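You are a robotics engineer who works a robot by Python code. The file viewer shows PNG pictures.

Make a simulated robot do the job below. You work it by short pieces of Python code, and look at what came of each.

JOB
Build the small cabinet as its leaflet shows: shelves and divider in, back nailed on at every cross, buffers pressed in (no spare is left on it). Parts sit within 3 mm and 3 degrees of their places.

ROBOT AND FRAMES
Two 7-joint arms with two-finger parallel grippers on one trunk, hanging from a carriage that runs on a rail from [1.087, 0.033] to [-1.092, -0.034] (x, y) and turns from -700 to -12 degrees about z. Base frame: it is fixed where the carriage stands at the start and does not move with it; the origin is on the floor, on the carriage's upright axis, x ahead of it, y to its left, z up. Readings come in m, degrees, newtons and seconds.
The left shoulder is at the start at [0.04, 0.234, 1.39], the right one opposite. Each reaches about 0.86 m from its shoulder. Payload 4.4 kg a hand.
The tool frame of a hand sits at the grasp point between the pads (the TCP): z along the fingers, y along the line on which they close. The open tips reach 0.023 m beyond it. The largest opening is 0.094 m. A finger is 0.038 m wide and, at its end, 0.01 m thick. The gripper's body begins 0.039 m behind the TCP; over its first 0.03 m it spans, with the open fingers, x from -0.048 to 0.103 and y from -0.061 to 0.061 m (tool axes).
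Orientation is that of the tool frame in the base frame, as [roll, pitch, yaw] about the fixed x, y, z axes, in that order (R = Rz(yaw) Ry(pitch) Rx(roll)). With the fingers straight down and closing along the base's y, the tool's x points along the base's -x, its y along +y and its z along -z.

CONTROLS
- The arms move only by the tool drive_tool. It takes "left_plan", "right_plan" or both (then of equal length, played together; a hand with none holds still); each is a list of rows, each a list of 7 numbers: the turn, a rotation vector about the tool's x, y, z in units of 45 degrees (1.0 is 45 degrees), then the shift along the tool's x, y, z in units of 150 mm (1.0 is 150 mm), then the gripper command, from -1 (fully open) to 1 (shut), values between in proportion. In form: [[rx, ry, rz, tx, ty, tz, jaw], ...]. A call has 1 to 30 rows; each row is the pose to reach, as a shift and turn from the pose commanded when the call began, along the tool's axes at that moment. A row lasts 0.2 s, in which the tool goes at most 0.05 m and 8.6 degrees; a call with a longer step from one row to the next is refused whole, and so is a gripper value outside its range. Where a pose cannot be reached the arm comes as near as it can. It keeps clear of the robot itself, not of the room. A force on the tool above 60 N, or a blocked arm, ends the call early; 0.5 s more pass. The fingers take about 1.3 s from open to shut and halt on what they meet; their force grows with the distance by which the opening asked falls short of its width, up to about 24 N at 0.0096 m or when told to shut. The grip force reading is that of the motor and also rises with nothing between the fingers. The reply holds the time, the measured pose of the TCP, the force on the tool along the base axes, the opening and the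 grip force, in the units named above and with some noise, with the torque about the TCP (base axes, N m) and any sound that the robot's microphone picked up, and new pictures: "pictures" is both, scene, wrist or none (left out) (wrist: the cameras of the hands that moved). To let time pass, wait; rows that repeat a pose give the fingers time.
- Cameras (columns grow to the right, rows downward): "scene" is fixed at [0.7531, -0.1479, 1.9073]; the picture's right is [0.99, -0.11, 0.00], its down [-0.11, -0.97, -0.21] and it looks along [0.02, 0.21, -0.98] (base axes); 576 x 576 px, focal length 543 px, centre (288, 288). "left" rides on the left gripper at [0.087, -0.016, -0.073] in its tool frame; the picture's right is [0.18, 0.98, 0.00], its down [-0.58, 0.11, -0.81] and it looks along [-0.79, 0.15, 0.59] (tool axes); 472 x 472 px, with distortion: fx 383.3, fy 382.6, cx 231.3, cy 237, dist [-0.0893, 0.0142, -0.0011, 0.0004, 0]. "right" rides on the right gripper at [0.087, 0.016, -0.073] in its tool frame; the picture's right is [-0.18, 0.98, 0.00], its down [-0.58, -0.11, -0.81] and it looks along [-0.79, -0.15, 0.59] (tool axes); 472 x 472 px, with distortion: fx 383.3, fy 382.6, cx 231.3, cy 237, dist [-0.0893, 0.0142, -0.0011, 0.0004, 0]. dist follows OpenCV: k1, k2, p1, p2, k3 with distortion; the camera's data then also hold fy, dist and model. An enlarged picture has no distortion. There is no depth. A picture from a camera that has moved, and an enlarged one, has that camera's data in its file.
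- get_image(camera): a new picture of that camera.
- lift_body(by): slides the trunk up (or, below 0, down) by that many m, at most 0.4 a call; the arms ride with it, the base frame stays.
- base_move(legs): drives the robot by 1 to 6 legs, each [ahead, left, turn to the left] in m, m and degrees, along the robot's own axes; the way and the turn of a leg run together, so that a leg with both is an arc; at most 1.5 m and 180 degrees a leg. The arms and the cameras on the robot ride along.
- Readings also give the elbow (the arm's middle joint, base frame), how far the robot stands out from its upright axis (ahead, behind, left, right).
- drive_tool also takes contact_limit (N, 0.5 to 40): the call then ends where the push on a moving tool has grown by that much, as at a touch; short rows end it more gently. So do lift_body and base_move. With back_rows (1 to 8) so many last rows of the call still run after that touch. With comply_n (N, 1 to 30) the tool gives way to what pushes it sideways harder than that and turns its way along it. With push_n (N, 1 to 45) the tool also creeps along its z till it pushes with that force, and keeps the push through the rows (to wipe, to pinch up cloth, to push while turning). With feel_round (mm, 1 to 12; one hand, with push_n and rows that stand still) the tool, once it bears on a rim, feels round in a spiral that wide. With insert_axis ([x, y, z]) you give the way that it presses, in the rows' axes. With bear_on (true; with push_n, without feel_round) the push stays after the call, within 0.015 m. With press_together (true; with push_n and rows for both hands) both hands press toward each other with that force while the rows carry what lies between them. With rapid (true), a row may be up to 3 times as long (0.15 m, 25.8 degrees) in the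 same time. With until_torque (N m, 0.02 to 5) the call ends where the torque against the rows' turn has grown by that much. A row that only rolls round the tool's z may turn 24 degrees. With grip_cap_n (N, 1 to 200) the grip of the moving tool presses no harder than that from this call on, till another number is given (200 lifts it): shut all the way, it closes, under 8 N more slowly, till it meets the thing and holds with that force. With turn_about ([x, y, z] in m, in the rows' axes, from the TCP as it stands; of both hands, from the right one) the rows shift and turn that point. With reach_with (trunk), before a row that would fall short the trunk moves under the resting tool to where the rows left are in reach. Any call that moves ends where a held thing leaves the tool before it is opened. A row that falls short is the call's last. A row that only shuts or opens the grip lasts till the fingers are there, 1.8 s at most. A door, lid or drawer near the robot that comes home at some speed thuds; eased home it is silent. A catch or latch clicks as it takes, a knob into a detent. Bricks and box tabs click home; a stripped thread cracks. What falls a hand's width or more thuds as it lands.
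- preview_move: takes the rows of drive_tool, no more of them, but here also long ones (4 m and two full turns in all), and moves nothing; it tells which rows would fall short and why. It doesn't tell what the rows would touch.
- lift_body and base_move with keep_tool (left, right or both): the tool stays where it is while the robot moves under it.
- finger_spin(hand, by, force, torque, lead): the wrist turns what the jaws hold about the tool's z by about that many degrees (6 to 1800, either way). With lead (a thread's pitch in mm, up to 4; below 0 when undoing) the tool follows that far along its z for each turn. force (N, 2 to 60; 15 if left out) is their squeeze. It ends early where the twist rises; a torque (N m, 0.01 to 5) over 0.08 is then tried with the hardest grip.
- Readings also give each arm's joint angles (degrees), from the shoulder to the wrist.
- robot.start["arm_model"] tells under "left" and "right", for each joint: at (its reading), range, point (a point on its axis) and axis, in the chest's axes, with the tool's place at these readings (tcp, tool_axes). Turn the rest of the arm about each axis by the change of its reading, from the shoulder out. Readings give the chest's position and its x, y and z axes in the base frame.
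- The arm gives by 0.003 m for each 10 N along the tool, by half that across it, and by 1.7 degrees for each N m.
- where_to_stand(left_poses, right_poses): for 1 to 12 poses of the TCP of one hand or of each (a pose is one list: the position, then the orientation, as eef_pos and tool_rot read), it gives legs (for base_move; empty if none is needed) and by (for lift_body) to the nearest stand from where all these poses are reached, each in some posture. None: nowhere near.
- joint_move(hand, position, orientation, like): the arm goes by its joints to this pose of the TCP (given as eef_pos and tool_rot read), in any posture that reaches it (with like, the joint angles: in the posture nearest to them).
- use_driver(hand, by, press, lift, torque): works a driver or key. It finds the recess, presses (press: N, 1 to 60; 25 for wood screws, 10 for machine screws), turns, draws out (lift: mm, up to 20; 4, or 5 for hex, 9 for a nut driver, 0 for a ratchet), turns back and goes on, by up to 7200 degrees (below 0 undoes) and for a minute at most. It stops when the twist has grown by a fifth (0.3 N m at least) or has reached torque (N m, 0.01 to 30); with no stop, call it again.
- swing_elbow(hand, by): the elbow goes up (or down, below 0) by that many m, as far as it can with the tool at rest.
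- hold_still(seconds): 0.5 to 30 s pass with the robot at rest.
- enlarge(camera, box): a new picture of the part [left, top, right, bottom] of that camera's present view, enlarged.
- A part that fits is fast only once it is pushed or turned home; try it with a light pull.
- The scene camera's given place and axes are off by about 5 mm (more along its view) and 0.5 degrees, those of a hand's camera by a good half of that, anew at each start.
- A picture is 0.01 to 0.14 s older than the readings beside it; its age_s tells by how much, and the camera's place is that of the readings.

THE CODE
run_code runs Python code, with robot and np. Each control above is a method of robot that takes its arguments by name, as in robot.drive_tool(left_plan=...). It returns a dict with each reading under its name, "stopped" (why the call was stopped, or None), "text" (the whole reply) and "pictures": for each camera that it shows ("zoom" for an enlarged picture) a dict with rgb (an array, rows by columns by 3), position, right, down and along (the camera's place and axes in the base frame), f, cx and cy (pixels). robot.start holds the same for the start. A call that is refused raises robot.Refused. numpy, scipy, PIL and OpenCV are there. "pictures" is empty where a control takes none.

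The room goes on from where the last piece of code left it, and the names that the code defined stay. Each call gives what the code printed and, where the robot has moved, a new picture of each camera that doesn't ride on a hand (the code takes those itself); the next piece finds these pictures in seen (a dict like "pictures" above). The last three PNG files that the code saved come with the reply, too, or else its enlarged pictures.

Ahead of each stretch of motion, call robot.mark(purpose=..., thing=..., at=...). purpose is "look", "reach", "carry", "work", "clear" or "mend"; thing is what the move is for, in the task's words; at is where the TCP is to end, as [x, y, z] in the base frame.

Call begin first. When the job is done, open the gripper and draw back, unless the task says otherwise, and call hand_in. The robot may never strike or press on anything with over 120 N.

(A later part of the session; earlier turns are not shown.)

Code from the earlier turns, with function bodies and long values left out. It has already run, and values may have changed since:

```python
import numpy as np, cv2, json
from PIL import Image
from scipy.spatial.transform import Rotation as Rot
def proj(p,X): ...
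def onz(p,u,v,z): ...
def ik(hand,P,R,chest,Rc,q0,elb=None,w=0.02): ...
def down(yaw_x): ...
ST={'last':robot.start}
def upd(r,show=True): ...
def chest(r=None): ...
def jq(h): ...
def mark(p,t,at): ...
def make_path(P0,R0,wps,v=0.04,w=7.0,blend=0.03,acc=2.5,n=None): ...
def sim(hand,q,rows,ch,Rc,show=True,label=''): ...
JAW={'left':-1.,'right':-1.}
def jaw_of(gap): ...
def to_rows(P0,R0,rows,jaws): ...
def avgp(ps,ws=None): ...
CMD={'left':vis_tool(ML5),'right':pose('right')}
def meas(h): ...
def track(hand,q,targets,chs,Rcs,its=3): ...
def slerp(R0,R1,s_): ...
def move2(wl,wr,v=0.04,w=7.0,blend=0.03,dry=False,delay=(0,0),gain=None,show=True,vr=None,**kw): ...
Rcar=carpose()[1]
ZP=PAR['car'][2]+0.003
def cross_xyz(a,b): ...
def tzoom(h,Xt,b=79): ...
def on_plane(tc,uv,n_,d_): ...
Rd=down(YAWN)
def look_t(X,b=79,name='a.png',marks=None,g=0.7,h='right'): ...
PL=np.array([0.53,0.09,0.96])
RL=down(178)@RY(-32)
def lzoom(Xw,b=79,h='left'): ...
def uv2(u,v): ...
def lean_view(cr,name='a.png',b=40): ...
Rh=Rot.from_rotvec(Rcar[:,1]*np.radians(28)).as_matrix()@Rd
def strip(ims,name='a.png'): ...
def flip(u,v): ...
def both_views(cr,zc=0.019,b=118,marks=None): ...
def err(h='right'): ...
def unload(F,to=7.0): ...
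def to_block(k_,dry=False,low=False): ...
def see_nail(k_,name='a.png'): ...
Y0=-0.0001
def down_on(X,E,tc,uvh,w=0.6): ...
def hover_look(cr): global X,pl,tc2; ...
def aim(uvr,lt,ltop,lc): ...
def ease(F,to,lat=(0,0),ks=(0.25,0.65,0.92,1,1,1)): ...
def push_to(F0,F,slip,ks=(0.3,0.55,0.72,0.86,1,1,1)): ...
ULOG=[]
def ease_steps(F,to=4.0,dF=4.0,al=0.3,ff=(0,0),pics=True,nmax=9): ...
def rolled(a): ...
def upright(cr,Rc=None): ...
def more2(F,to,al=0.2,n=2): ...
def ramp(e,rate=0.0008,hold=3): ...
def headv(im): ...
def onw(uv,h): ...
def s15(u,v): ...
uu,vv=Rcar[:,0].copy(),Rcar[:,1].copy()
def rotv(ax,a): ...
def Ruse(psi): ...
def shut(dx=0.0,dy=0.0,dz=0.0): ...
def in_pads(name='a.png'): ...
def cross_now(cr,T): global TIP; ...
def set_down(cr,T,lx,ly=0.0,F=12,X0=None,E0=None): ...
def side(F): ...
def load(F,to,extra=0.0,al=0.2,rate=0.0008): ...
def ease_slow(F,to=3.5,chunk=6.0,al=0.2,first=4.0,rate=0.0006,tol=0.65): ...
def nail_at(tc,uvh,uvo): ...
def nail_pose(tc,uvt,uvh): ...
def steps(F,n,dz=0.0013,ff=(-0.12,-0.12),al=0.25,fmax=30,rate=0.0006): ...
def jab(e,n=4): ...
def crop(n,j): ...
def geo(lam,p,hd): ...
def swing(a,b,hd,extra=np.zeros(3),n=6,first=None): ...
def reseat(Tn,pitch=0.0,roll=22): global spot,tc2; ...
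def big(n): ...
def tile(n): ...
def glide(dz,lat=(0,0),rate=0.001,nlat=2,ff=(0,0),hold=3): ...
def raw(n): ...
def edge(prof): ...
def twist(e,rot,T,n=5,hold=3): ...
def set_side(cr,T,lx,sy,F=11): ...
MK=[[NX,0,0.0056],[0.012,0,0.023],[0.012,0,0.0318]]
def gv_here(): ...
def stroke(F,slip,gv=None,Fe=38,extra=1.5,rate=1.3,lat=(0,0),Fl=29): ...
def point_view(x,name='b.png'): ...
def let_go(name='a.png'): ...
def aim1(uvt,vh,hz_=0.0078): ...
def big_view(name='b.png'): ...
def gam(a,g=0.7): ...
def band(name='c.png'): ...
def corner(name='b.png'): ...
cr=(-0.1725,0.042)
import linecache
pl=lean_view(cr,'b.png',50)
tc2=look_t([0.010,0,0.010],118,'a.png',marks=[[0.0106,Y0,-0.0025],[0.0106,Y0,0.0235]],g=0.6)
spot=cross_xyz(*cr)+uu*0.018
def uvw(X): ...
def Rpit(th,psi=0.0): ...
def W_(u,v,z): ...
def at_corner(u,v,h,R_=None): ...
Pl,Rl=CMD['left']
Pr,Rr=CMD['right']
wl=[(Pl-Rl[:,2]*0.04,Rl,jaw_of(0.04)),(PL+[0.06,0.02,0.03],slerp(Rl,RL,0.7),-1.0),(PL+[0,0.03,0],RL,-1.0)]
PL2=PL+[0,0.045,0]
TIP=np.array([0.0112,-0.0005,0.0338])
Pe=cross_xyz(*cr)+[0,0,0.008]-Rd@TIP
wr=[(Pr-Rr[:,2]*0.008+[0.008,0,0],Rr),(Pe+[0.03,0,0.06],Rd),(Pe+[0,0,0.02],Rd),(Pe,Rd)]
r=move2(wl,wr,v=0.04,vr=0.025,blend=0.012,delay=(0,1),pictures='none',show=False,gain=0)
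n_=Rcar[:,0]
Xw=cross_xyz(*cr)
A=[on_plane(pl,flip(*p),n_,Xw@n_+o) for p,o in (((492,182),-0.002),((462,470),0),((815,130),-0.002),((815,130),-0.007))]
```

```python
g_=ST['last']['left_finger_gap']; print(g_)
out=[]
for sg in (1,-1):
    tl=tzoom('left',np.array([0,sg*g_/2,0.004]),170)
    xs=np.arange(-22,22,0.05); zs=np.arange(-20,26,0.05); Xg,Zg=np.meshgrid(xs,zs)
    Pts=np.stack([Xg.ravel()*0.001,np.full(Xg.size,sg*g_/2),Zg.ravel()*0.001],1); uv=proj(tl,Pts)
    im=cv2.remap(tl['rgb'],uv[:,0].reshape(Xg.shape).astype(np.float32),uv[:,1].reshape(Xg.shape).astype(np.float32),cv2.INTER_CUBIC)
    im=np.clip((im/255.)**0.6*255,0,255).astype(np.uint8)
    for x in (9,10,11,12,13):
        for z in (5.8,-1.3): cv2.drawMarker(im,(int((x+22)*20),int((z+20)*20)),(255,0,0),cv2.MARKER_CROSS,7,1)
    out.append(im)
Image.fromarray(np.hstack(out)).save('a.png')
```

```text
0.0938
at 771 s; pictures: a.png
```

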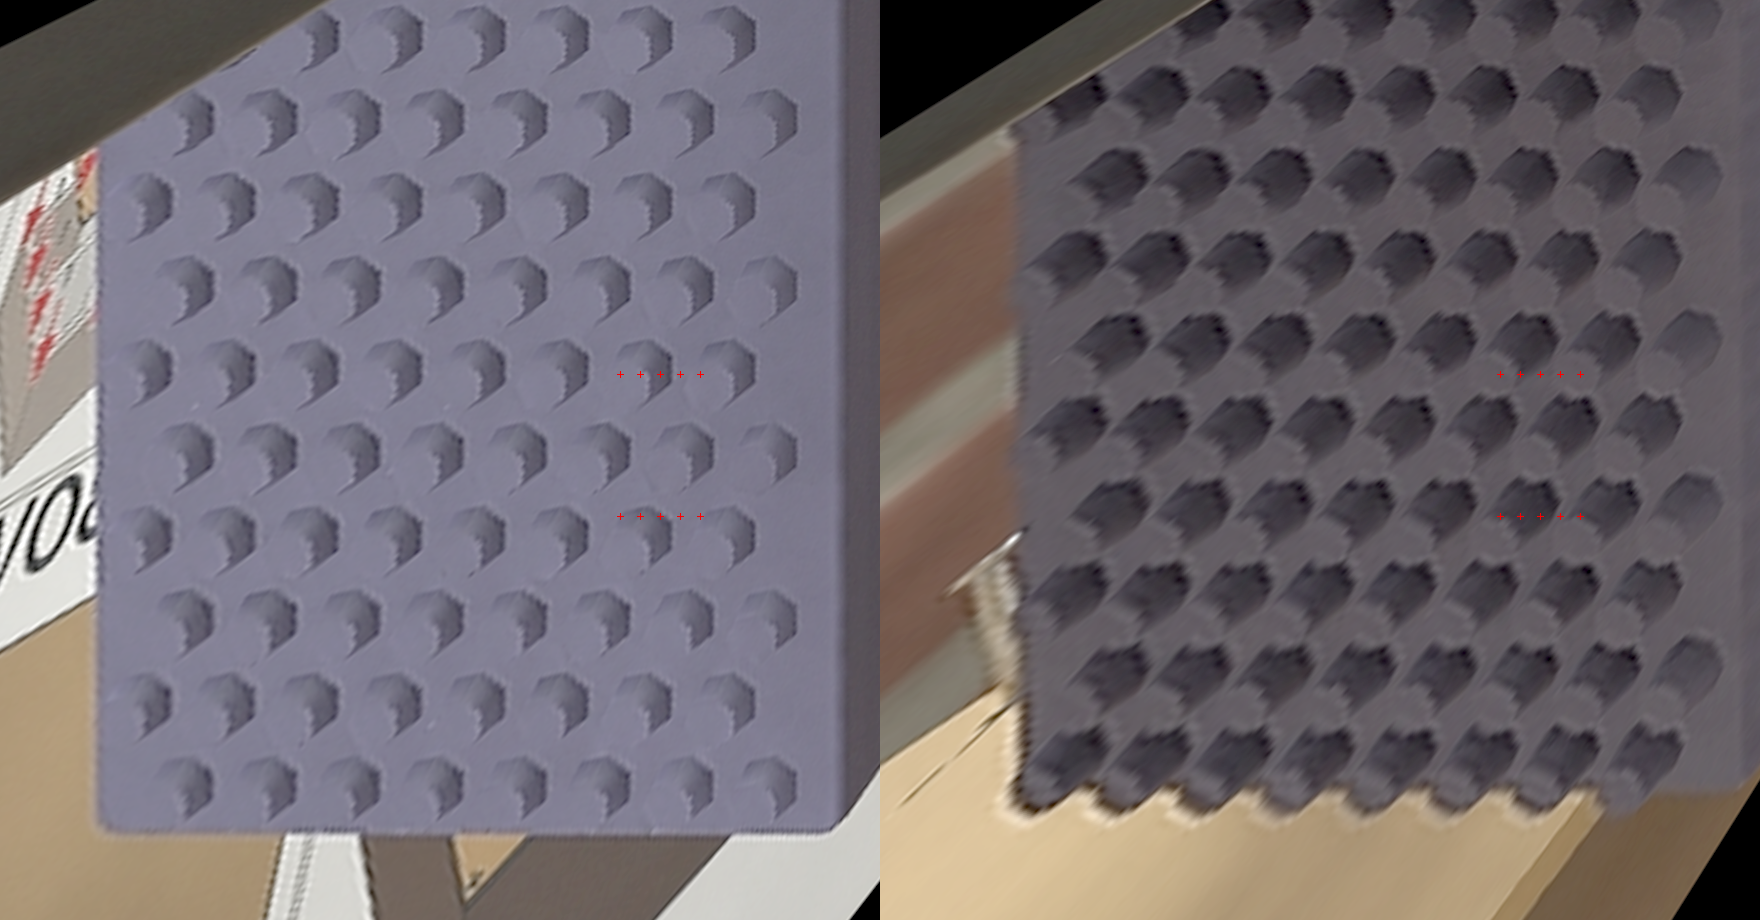

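```python
T_=np.array([0.0104,-0.00055,0.0351]); GV=gv_here()
F,im=set_side(cr,T_,np.radians(1.0),(T_[1]-Y0)*600,F=14.5); ims=[im]; strip(ims); pl=lean_view(cr,'b.png',50)
print(np.mean([x[0] for x in meas('right')],0),CMD['right'][0])
```

```text
near: cross-tip (world) [-1.  -1.4 -2.2] err [-0.3 -0.9  0.7] 0.74 [0.0, 0.0, 0.5]
down F [ 0.25  1.17 12.63] head 588 
[0.6613 0.1593 0.9198] [0.6628 0.1567 0.9151]
at 774 s; pictures: scene, a.png, b.png
```

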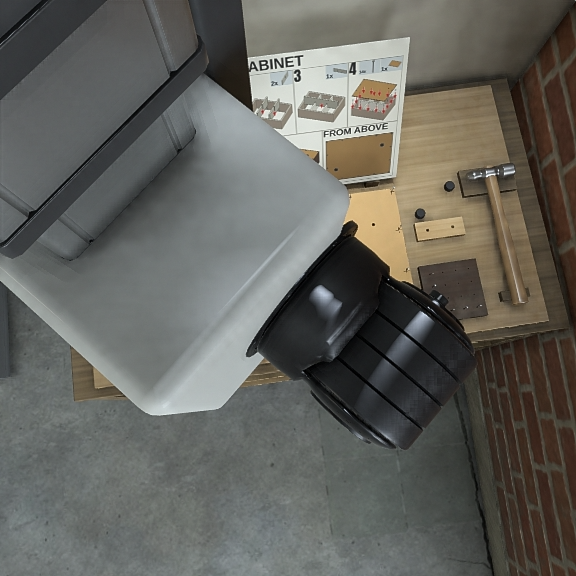

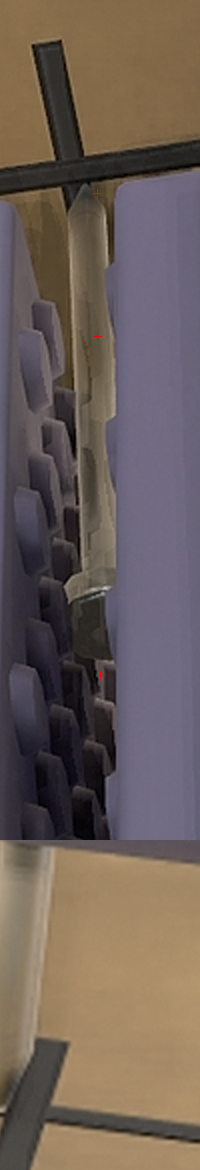

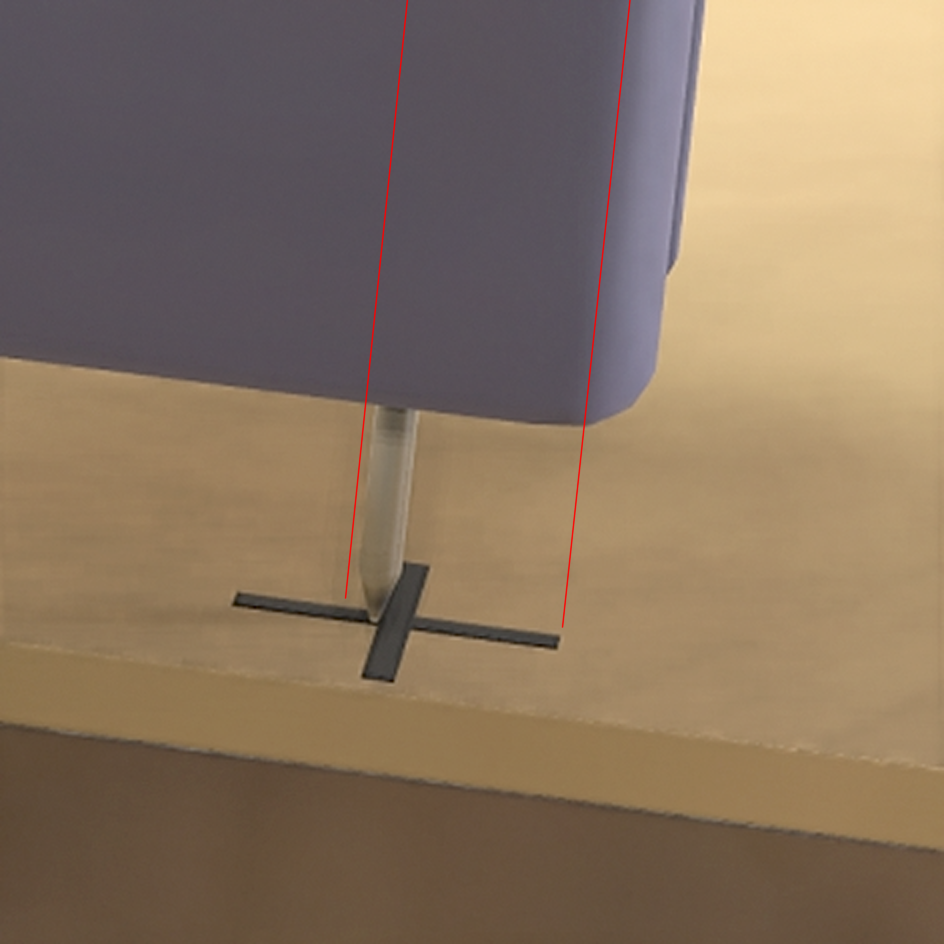

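```python
def jab(F,lat=(0,0),Fend=25.5,gz=0.38,zl=0.9079):
    """a quick push that ends short of the fingertips' landing, then a slow finish (mm)"""
    hf=(np.mean([x[0][2] for x in meas('right')])-zl)*1000
    D1=hf-0.5+(15-F[2])*gz; D2=hf+(Fend-F[2])*gz; zs_=[D1]+list(np.linspace(D1+0.7,D2,4))+[D2]*3
    pts=[np.array([lat[0]*min(1,z/D2*1.2),lat[1]*min(1,z/D2*1.2),-z])*0.001 for z in zs_]
    P,R=CMD['right']; mark('work','nail',P+pts[-1]+np.array([0,0,gz*Fend*0.001]))
    r=robot.drive_tool(right_plan=[[0,0,0,*(R.T@x/0.15),1] for x in pts],pictures='none'); upd(r,False); CMD['right']=(P+pts[-1],R)
    if r['stopped']: CMD['right']=avgp(list(meas('right')))
    F=np.array(r['right_mean force']); ims.append(both_views(cr,marks=MK)); ULOG.append((cr,pts[-1],F,'jab'))
    print('hf',round(hf,1),'D',round(D1,1),round(D2,1),'F',F,'z',r['right_eef_pos'][2],'gap',r['right_finger_gap'],'head',headv(ims[-1]),r['stopped'] or ''); return F
F=jab(F,lat=(0.1,-0.4)); strip(ims); tc3=point_view(0.0106)
```

```text
hf 11.9 D 12.3 16.8 F [ 1.54 -4.89 25.06] z 0.9077 gap 0.002 head 823
at 776 s; pictures: scene, a.png, b.png
```

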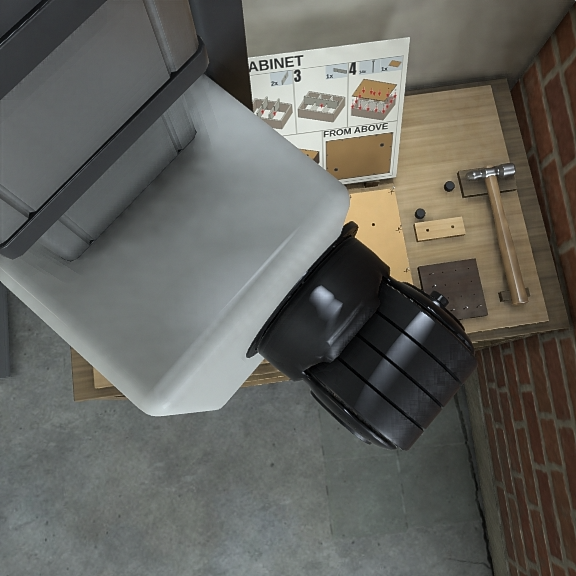

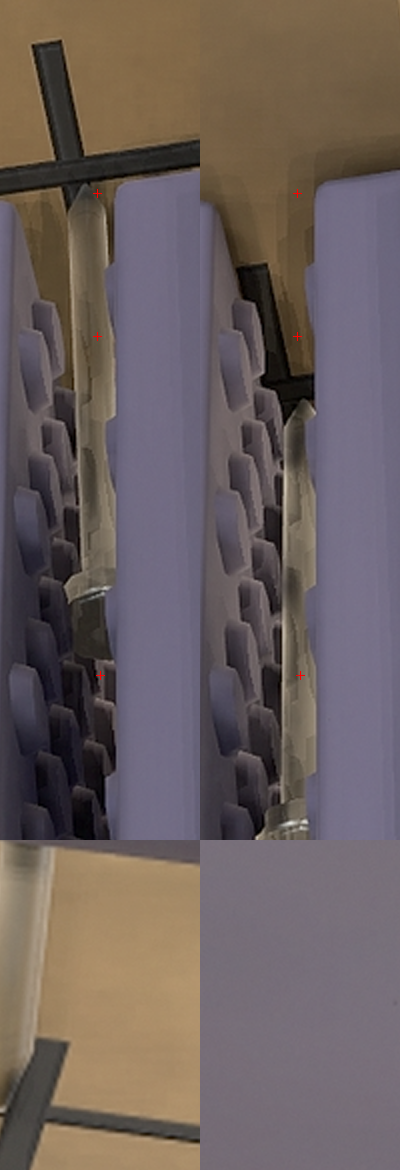

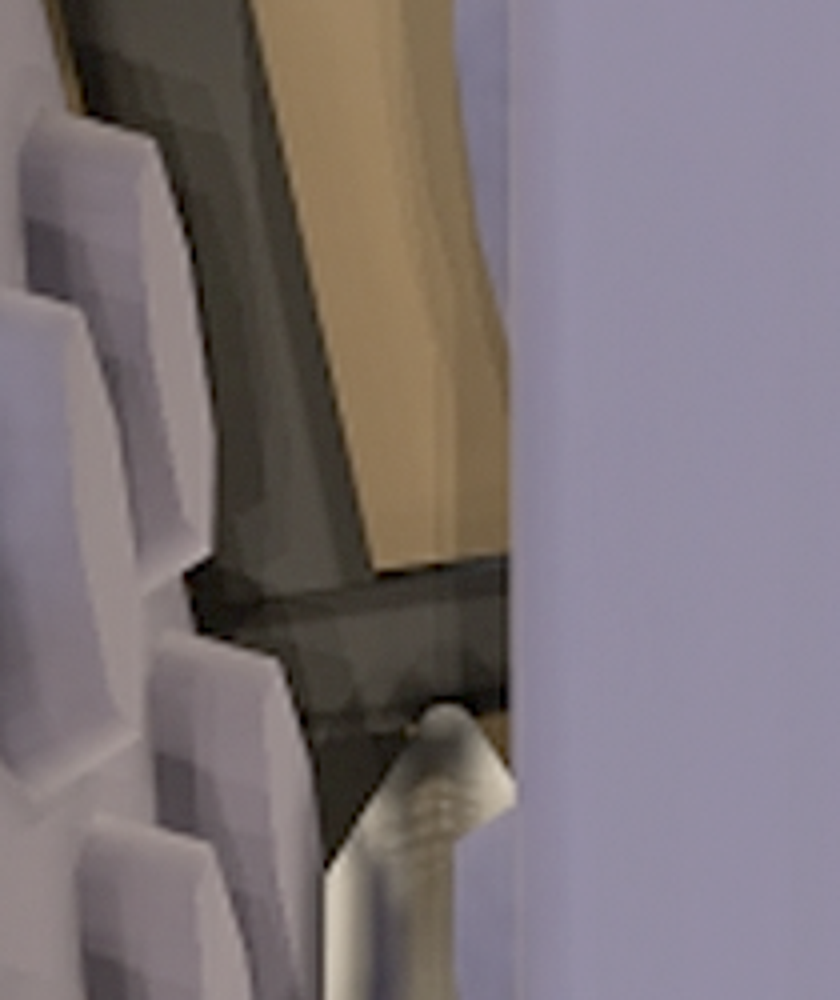

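```python
tc2=look_t([0.010,0,0.010],118,'a.png',marks=[[0.0106,Y0,-0.0025],[0.0106,Y0,0.0235]],g=0.6)
print(np.mean([x[0] for x in meas('right')],0),CMD['right'][0],Rd@err()*1000)
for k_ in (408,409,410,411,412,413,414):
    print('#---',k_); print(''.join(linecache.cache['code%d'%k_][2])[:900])
```

```text
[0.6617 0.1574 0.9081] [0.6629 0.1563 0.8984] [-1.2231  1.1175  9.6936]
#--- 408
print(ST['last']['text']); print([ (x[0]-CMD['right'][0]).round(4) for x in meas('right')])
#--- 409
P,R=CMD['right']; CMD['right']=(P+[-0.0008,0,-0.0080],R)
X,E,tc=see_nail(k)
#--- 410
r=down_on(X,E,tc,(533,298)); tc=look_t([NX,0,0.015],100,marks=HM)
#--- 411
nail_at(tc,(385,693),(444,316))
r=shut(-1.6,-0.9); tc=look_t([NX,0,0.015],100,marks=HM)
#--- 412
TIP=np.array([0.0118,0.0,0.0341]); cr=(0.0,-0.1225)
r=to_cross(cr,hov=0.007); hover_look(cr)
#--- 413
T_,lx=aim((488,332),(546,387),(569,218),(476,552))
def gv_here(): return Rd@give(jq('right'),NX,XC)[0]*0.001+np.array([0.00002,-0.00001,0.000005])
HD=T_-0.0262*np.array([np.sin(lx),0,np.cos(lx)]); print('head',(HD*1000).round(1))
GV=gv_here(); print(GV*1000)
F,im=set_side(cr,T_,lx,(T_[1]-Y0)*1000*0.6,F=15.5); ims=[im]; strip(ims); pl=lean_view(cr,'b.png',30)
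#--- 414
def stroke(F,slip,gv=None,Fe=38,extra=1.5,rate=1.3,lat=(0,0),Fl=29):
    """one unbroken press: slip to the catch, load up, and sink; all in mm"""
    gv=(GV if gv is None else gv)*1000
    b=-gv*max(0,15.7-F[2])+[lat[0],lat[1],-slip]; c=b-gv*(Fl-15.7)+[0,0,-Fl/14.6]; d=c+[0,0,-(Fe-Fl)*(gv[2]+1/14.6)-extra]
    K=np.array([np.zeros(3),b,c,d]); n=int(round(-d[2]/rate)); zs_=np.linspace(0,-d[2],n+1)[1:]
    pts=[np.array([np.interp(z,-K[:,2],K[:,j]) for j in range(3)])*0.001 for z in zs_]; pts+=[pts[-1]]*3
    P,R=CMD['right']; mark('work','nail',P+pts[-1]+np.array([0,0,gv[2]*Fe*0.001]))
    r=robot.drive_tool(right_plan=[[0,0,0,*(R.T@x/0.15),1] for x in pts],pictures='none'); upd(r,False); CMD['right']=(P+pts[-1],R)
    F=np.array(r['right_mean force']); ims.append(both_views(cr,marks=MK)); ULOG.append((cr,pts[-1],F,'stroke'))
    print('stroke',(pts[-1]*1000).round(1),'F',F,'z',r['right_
at 776 s; pictures: a.png
```

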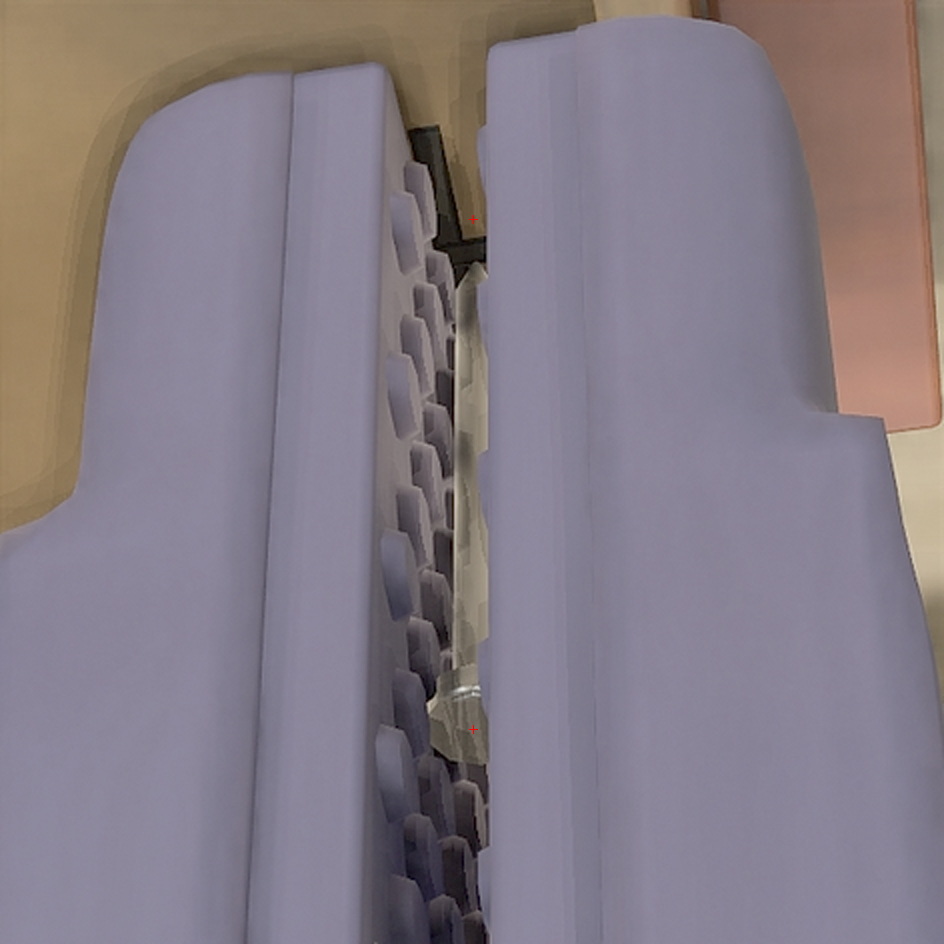

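```python
P,R=CMD['right']; pts=[np.array(x)*0.001 for x in ((0,0.6,3.0),(-0.1,1.9,5.3),(-0.2,3.1,6.3),(-0.2,3.5,6.5),(-0.2,3.5,6.5),(-0.2,3.5,6.5))]
mark('mend','nail',P+pts[-1])
r=robot.drive_tool(right_plan=[[0,0,0,*(R.T@x/0.15),1] for x in pts],pictures='none'); upd(r,False); CMD['right']=(P+pts[-1],R)
print(r['right_mean force'],np.mean([x[0] for x in meas('right')],0))
tc2=look_t([0.010,0,0.010],118,'a.png',marks=[[0.0106,Y0,-0.0025],[0.0106,Y0,0.0235]],g=0.6); tc3=point_view(0.0106)
```

```text
[0.61, -0.82, 7.54] [0.6615 0.1606 0.9083]
at 777 s; pictures: scene, a.png, b.png
```

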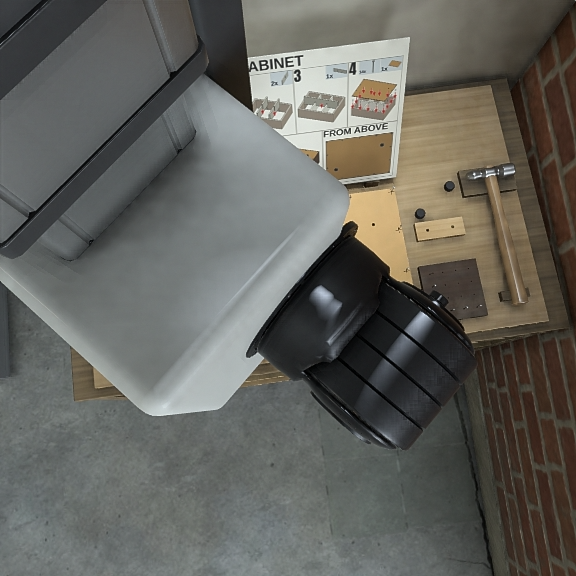

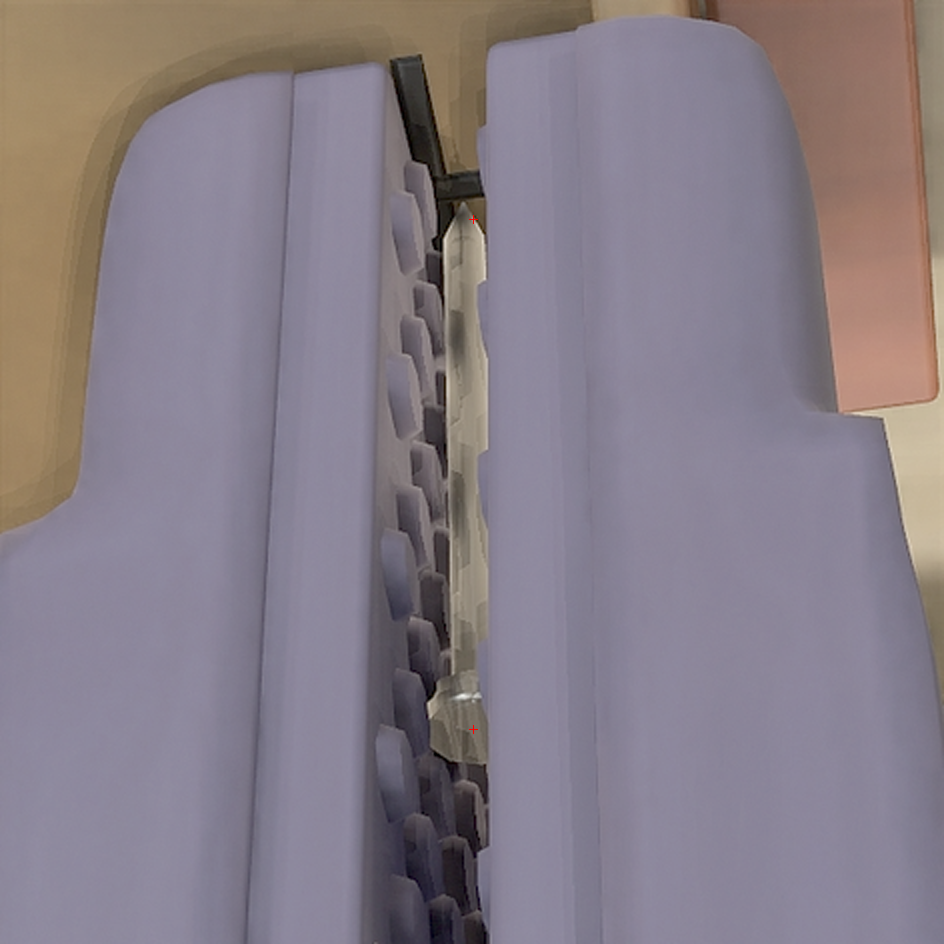

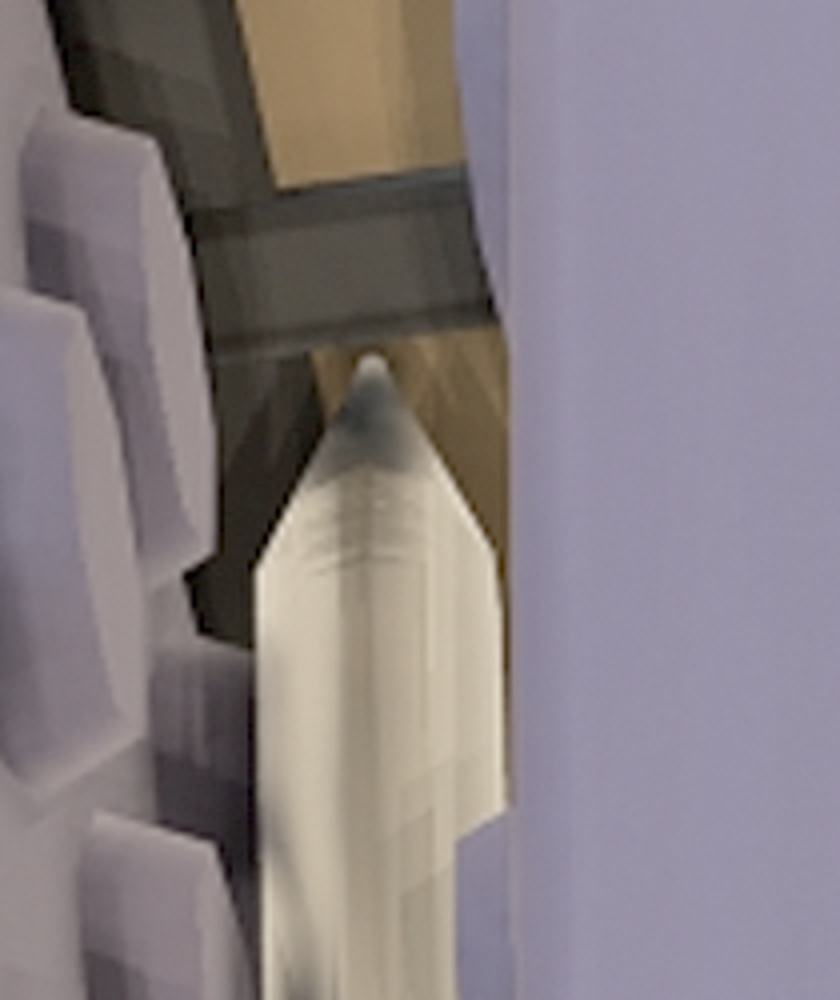

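```python
def reseat(Tn,pitch=0.0,roll=22,off=(0.028,0.0)):
    global spot,tc2
    Pm=np.mean([x[0] for x in meas('right')],0); P,R=CMD['right']
    R27=rotv(vv,roll)@rotv(uu,pitch)@Rd; spot=cross_xyz(*cr)+uu*off[0]+vv*off[1]
    P27=spot-R27@Tn; mark('mend','nail',P27)
    rows=[((P+Pm)/2+[0,0,0.001],R,0),(Pm+[0,0,0.004],R,0)]+make_path(Pm+[0,0,0.004],R,[(Pm+[0.002,0,0.013],R),(P27+[0,0,0.005],R27),(P27,R27)],0.02,7,0.004)+[(P27,R27,0)]
    r=robot.drive_tool(right_plan=to_rows(P,R,rows,[1.0]*len(rows)),pictures='none'); upd(r,False); CMD['right']=rows[-1][:2]
    E=err(); print('err',(E*1000).round(1),'height error',round((R27@E)[2]*1000,1),r['right_contact_force'],r['stopped'])
    if abs((R27@E)[2])>0.0018: return
    r=robot.drive_tool(right_plan=[[0,0,0,0,0,0,jaw_of(0.0050)]],pictures='none'); upd(r,False); JAW['right']=jaw_of(0.0050)
    tc2=look_t([0.012,0,0.024],118,'a.png',marks=MK); p=lzoom(spot+[0,0,0.008],40); Image.fromarray(p['rgb'][::-1,::-1]).save('b.png')
reseat(np.array([0.0113,-0.001,0.0343]),0.0,22)
```

```text
err [-1.8  1.4  0.1] height error 0.4 [0.1, -0.2, 0.5] None
at 781 s; pictures: scene, a.png, b.png
```

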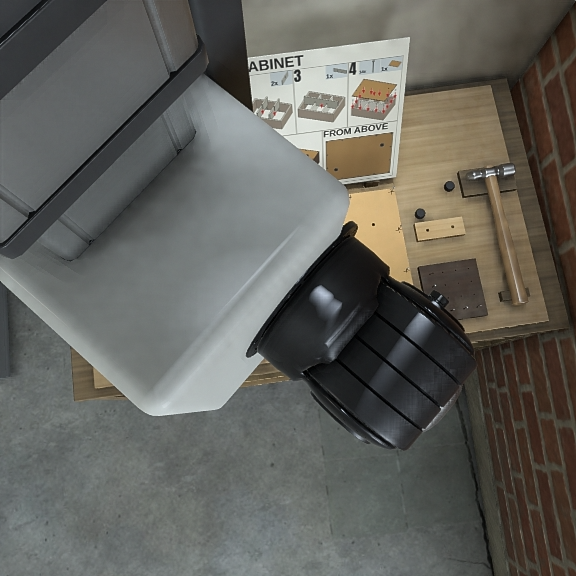

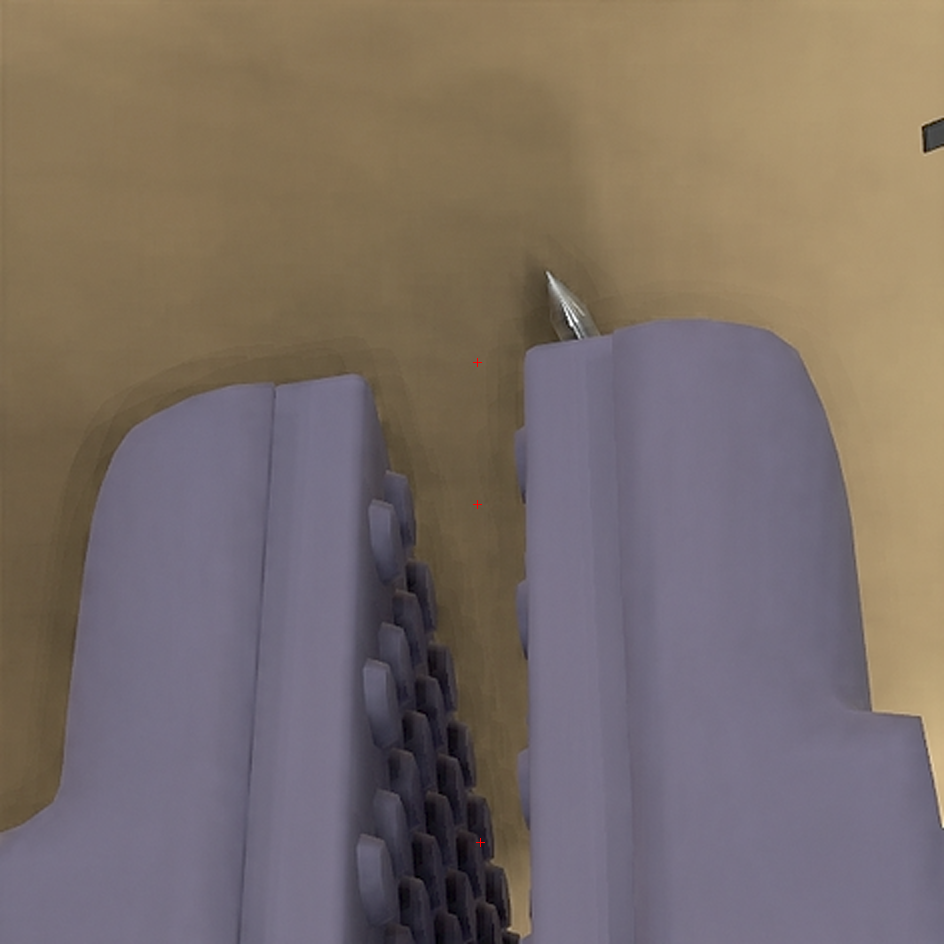

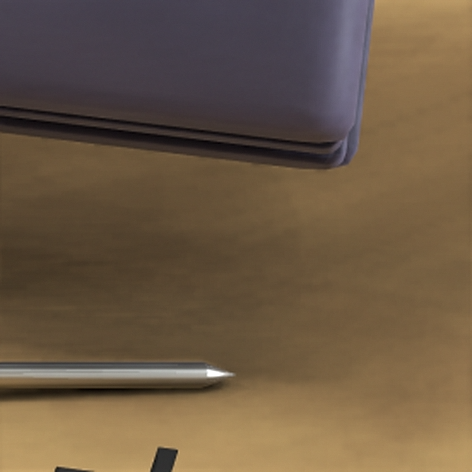

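```python
pr=robot.get_image(camera='right')['pictures']['right']; plf=robot.get_image(camera='left')['pictures']['left']
Image.fromarray(np.hstack([cv2.resize(pr['rgb'],None,fx=1.6,fy=1.6),cv2.resize(plf['rgb'][::-1,::-1],None,fx=1.6,fy=1.6)])).save('a.png')
p=lzoom(spot+[0,0.01,0.003],120); Image.fromarray(cv2.resize(p['rgb'][::-1,::-1],None,fx=2,fy=2,interpolation=cv2.INTER_CUBIC)).save('b.png'); print(robot.get_image(camera='left')['text'][:100])
```

```text
taken
at 781 s; pictures: a.png, b.png
```

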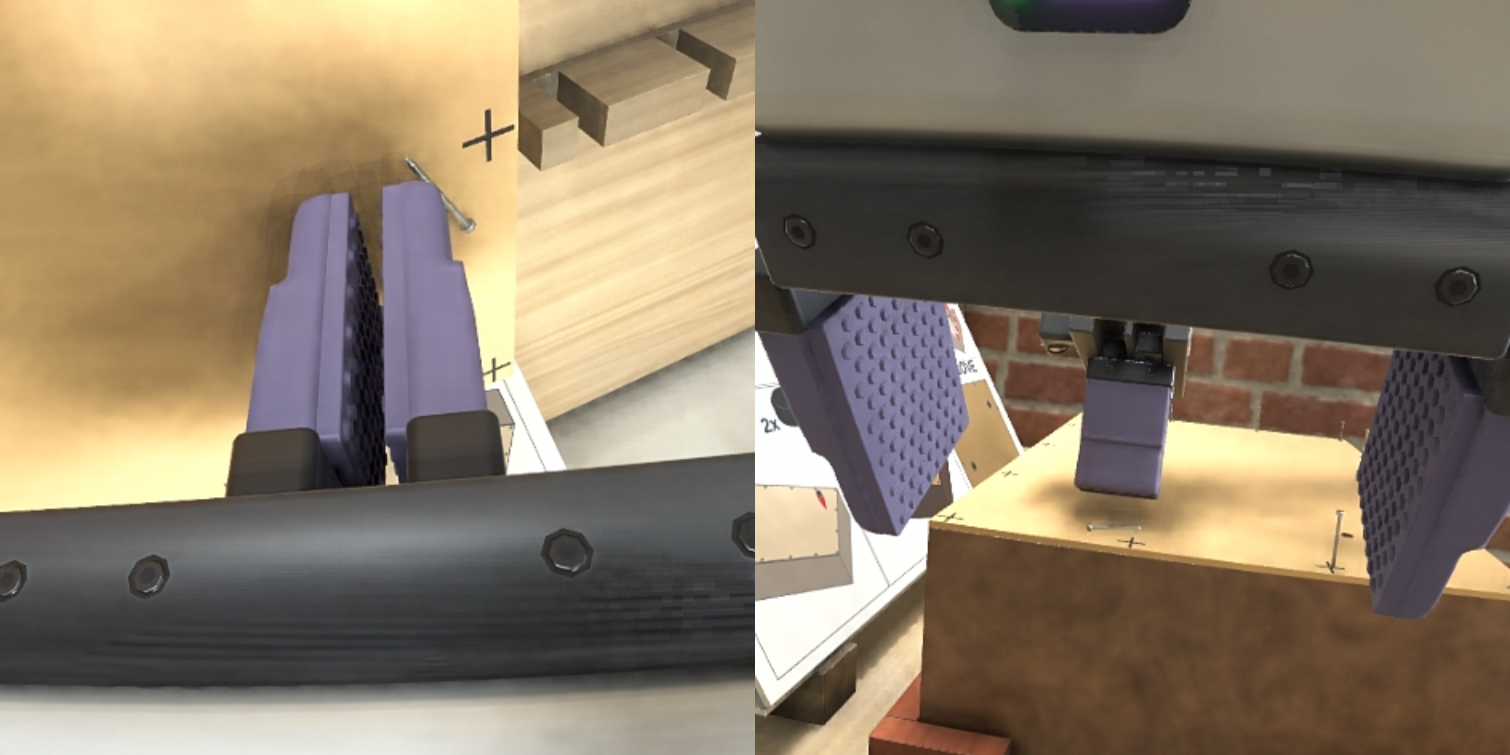

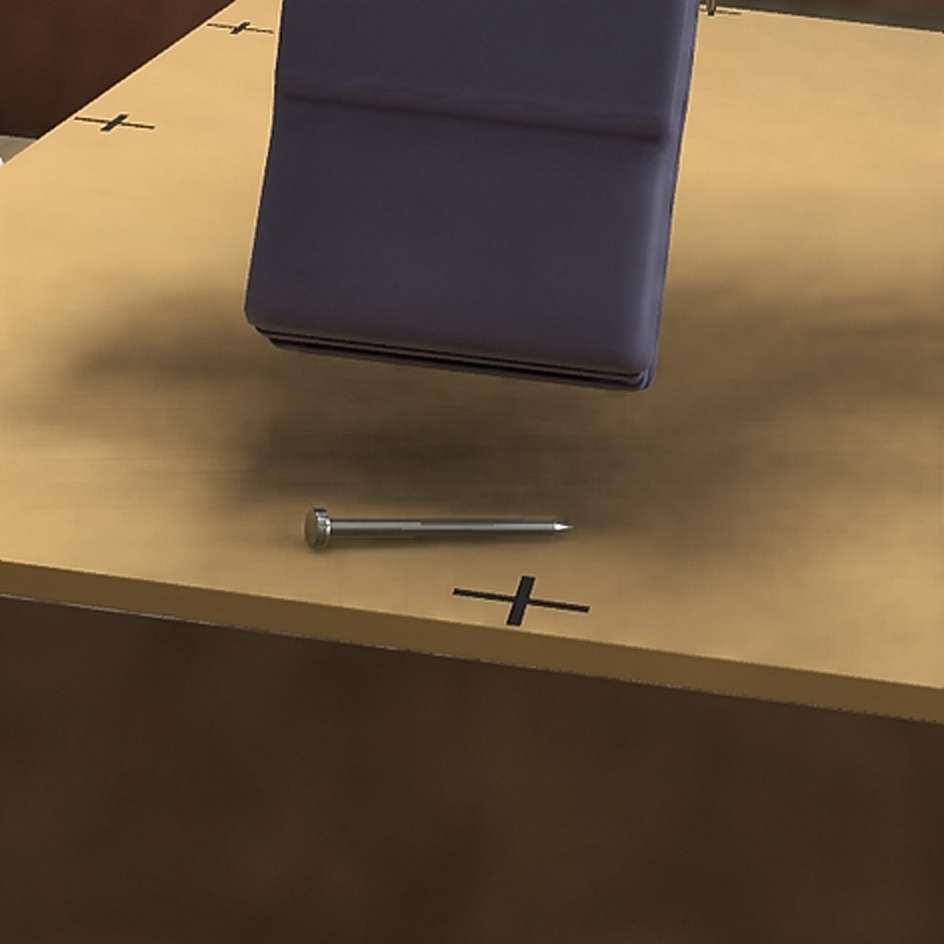

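```python
Hn=onz(p,*flip(312,528),ZP+0.0018); Tn_=onz(p,*flip(574,527),ZP+0.0007); print('left',uvw(Hn),uvw(Tn_),np.linalg.norm(Hn-Tn_))
tq=look_t([0.004,0.011,0.037],118,'a.png',g=0.8)
Pr,Rr=avgp(list(meas('right')))
dn=(Tn_-Hn); dn[2]=0; dn/=np.linalg.norm(dn); yw=np.degrees(np.arctan2(dn[1],dn[0])); print(yw)
Rg_=down(yw); Pg=Tn_-Rg_@[-0.011,0,0]; Pg[2]=ZP+0.0285
sim('left',jq('left'),make_path(*CMD['left'],[(Pg+[-0.06,0,0.06],slerp(RL,Rg_,0.6)),(Pg+[0,0,0.03],Rg_),(Pg,Rg_)]),*chest())
```

```text
left [-164.3   63.2  886.9] [-151.4   40.1  885.8] 0.026445248144963462
-59.02632539854813
 22 rows q [-42. -16. -17. 109. -25. -72.  89.] elb [ 0.428 -0.011  1.203] err 0.0 0.0 margin 7.0 j 2 {'nails': (0.041, 'body')}
at 781 s; pictures: a.png
```

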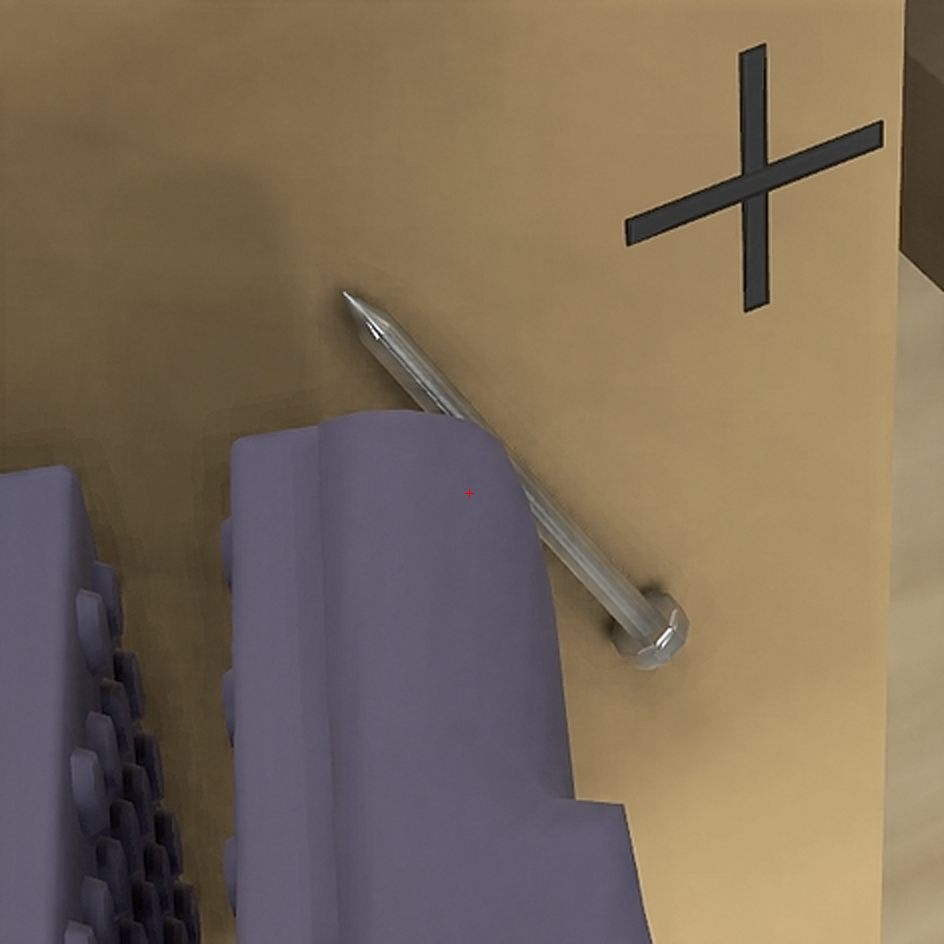

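```python
def onw2(tc,uv,h): return Pr+Rr@on_plane(tc,uv2(*uv),Rr[2],ZP+h-Pr[2])
Tn_=onw2(tq,(344,292),0.0007); Hn=onw2(tq,(654,634),0.0018); Xc_=onw2(tq,(755,180),0); print(uvw(Tn_),uvw(Hn),uvw(Xc_),np.linalg.norm(Tn_-Hn))
dn=(Tn_-Hn); dn[2]=0; dn/=np.linalg.norm(dn); yw=np.degrees(np.arctan2(dn[1],dn[0])); print(yw)
c_,Rc0=chest()
for y_ in (yw,yw-12):
    Rg_=down(y_); Pg=Tn_-Rg_@[-0.011,0,0]; Pg[2]=ZP+0.0285
    for elb in ([0.3,0.3,1.25],[0.35,0.2,1.2],[0.38,0.1,1.2]):
        q_,e1,e2,pts=ik('left',Pg,Rg_,c_,Rc0,np.array([-30,30,-50,110,-10,-80,130.]),np.array(elb)); print(round(y_),q_.round(0),round(e1,4),pts[3].round(2))
    rows=make_path(*CMD['left'],[(Pg+[-0.08,0,0.05],slerp(RL,Rg_,0.6)),(Pg+[0,0,0.03],Rg_),(Pg,Rg_)])
    Prr,Rrr=CMD['right']; Ph=np.array([0.78,0.15,1.025]); rr=make_path(Prr,Rrr,[(Prr+[0.02,0,0.04],Rrr),(np.array([0.87,0.15,1.06]),Rh)]); rr+=[rr[-1]]*(len(rows)-len(rr))
    print(robot.preview_move(left_plan=to_rows(*CMD['left'],rows,[0]*len(rows)),right_plan=to_rows(Prr,Rrr,rr,[0]*len(rr)))['text'])
```

```text
[-155.    39.8  885.8] [-167.2   62.5  886.9] [-173.9   42.6  885.1] 0.02575393837072667
-59.82816699422461
-60 [-12.  21. -63. 109.  -1. -85. 142.] 0.0 [0.39 0.26 1.14]
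-60 [-22.  15. -50. 109.  -8. -84. 129.] 0.0 [0.37 0.19 1.14]
-60 [-33.   2. -34. 109. -16. -80. 110.] 0.0 [0.38 0.09 1.16]
every row is in reach
-72 [-12.  21. -63. 109.  -1. -85. 131.] 0.0 [0.39 0.26 1.14]
-72 [-22.  15. -50. 109.  -8. -84. 117.] 0.0 [0.37 0.19 1.14]
-72 [-34.   2. -34. 109. -16. -80.  98.] 0.0 [0.37 0.09 1.16]
every row is in reach
at 781 s; pictures: scene
```

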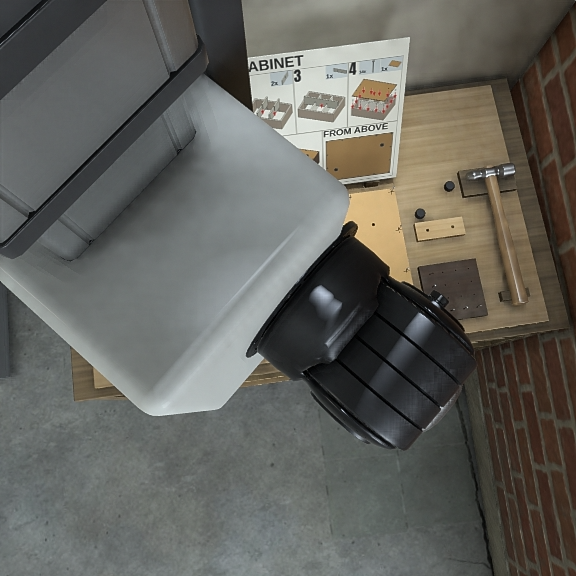

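```python
y_=yw-8; Rg_=down(y_); Pg=Tn_-Rg_@[-0.011,0,0]; Pg[2]=ZP+0.0295
Pl,Rl=CMD['left']
def roll_(R,a): return R@Rot.from_euler('z',a,degrees=True).as_matrix()
tot=Rot.from_matrix(RL.T@Rg_).as_rotvec(degrees=True); print(tot)
for wl in ([(Pl+[0.02,0,0.02],roll_(Rl,-110)),(Pg+[0,0,0.035],Rg_),(Pg,Rg_)],
           [(Pl+[0.04,0.02,0.03],roll_(Rl,-70)),(Pg+[-0.02,0.02,0.05],roll_(slerp(RL,down(178),0.3),-112)),(Pg+[0,0,0.03],Rg_),(Pg,Rg_)],
           [(Pg+[-0.05,0.03,0.06],roll_(Rl,-40)),(Pg+[0,0,0.035],roll_(slerp(RL,down(178),0.5),-112)),(Pg,Rg_)]):
    rows=make_path(Pl,Rl,wl,0.04,8); sim('left',jq('left'),rows,*chest())
    o=track('left',jq('left'),[x[:2] for x in rows],[c_]*len(rows),[Rc0]*len(rows)); print(np.array([x[0][1] for x in o]).round(0))
```

```text
[ -31.7543   20.5539 -110.7405]
 22 rows q [-38.  -5. -26. 109. -20. -77.  93.] elb [0.389 0.043 1.18 ] err 0.0 0.0 margin 3.0 j 1 {'nails': (0.042, 'body')}
[43. 43. 42. 40. 39. 38. 36. 35. 33. 32. 30. 29. 27. 26. 24. 20. 14.  7. -0. -4. -5. -5.]
 21 rows q [-38.  -5. -26. 109. -20. -77.  93.] elb [0.389 0.043 1.18 ] err 0.0 0.0 margin 12.0 j 1 {'nails': (0.042, 'body')}
[43. 43. 42. 41. 40. 39. 38. 36. 35. 33. 30. 26. 22. 17. 12.  8.  3. -1. -5. -5. -5.]
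 19 rows q [-40.  -9. -23. 109. -22. -75.  88.] elb [0.401 0.021 1.189] err 0.0 0.0 margin 14.0 j 2 {'nails': (0.042, 'body')}
[43. 42. 41. 39. 37. 34. 31. 27. 23. 19. 16. 12.  8.  4.  0. -3. -7. -9. -9.]
at 781 s; pictures: none, as the robot has not moved
```

```python
Pr,Rr=CMD['right']
wl=[(Pl+[0.03,0.02,0.03],roll_(Rl,-70),jaw_of(0.04)),(Pg+[-0.03,0.02,0.05],roll_(slerp(RL,down(178),0.3),-112),jaw_of(0.018)),(Pg+[0,0,0.03],Rg_,jaw_of(0.016)),(Pg,Rg_)]
wr=[(Pr+[0.012,0,0.04],Rr,jaw_of(0.008)),(np.array([0.86,0.15,1.07]),Rh,jaw_of(0.012))]
mark('mend','nail',Pg-[0,0,0.006])
move2(wl,wr,v=0.04,w=8,blend=0.02,dry=True)
r=move2(wl,wr,v=0.04,w=8,blend=0.02,pictures='none',show=False,gain=0)
print(r['stopped'],jq('left'),r['left_elbow'])
Pa,Ra=avgp(list(meas('left'))); Xh=Ra.T@(Hn-Pa); Xt=Ra.T@(Tn_-Pa); print(Xh*1000,Xt*1000,(err('left')*1000).round(1),Rot.from_matrix(Rg_.T@Ra).as_rotvec(degrees=True))
tl=look_t((Xh+Xt)/2,100,h='left',g=0.6,marks=[Xh,Xt])
```

```text
sim left 21 rows q [-38.  -5. -27. 109. -20. -77.  93.] elb [0.389 0.045 1.179] err 0.0 0.0 margin 10.0 j 1 {'nails': (0.042, 'body')}
sim right 21 rows q [ 21.  30. -62. 120.  59. -90.  22.] elb [ 1.037 -0.157  1.18 ] err 0.0 0.0 margin 24.0 j 4 {'nails': (0.029, 'body')}
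arm to arm 0.099
every row is in reach
None [-38.   -5.2 -26.6 109.5 -20.6 -77.1  93.1] [0.3877, 0.0429, 1.181]
[-36.0173   3.0889  28.0406] [-10.5237  -0.4249  29.0366] [-0.4  0.3 -0.2] [-0.2383 -0.2006 -0.1609]
at 786 s; pictures: scene, a.png
```

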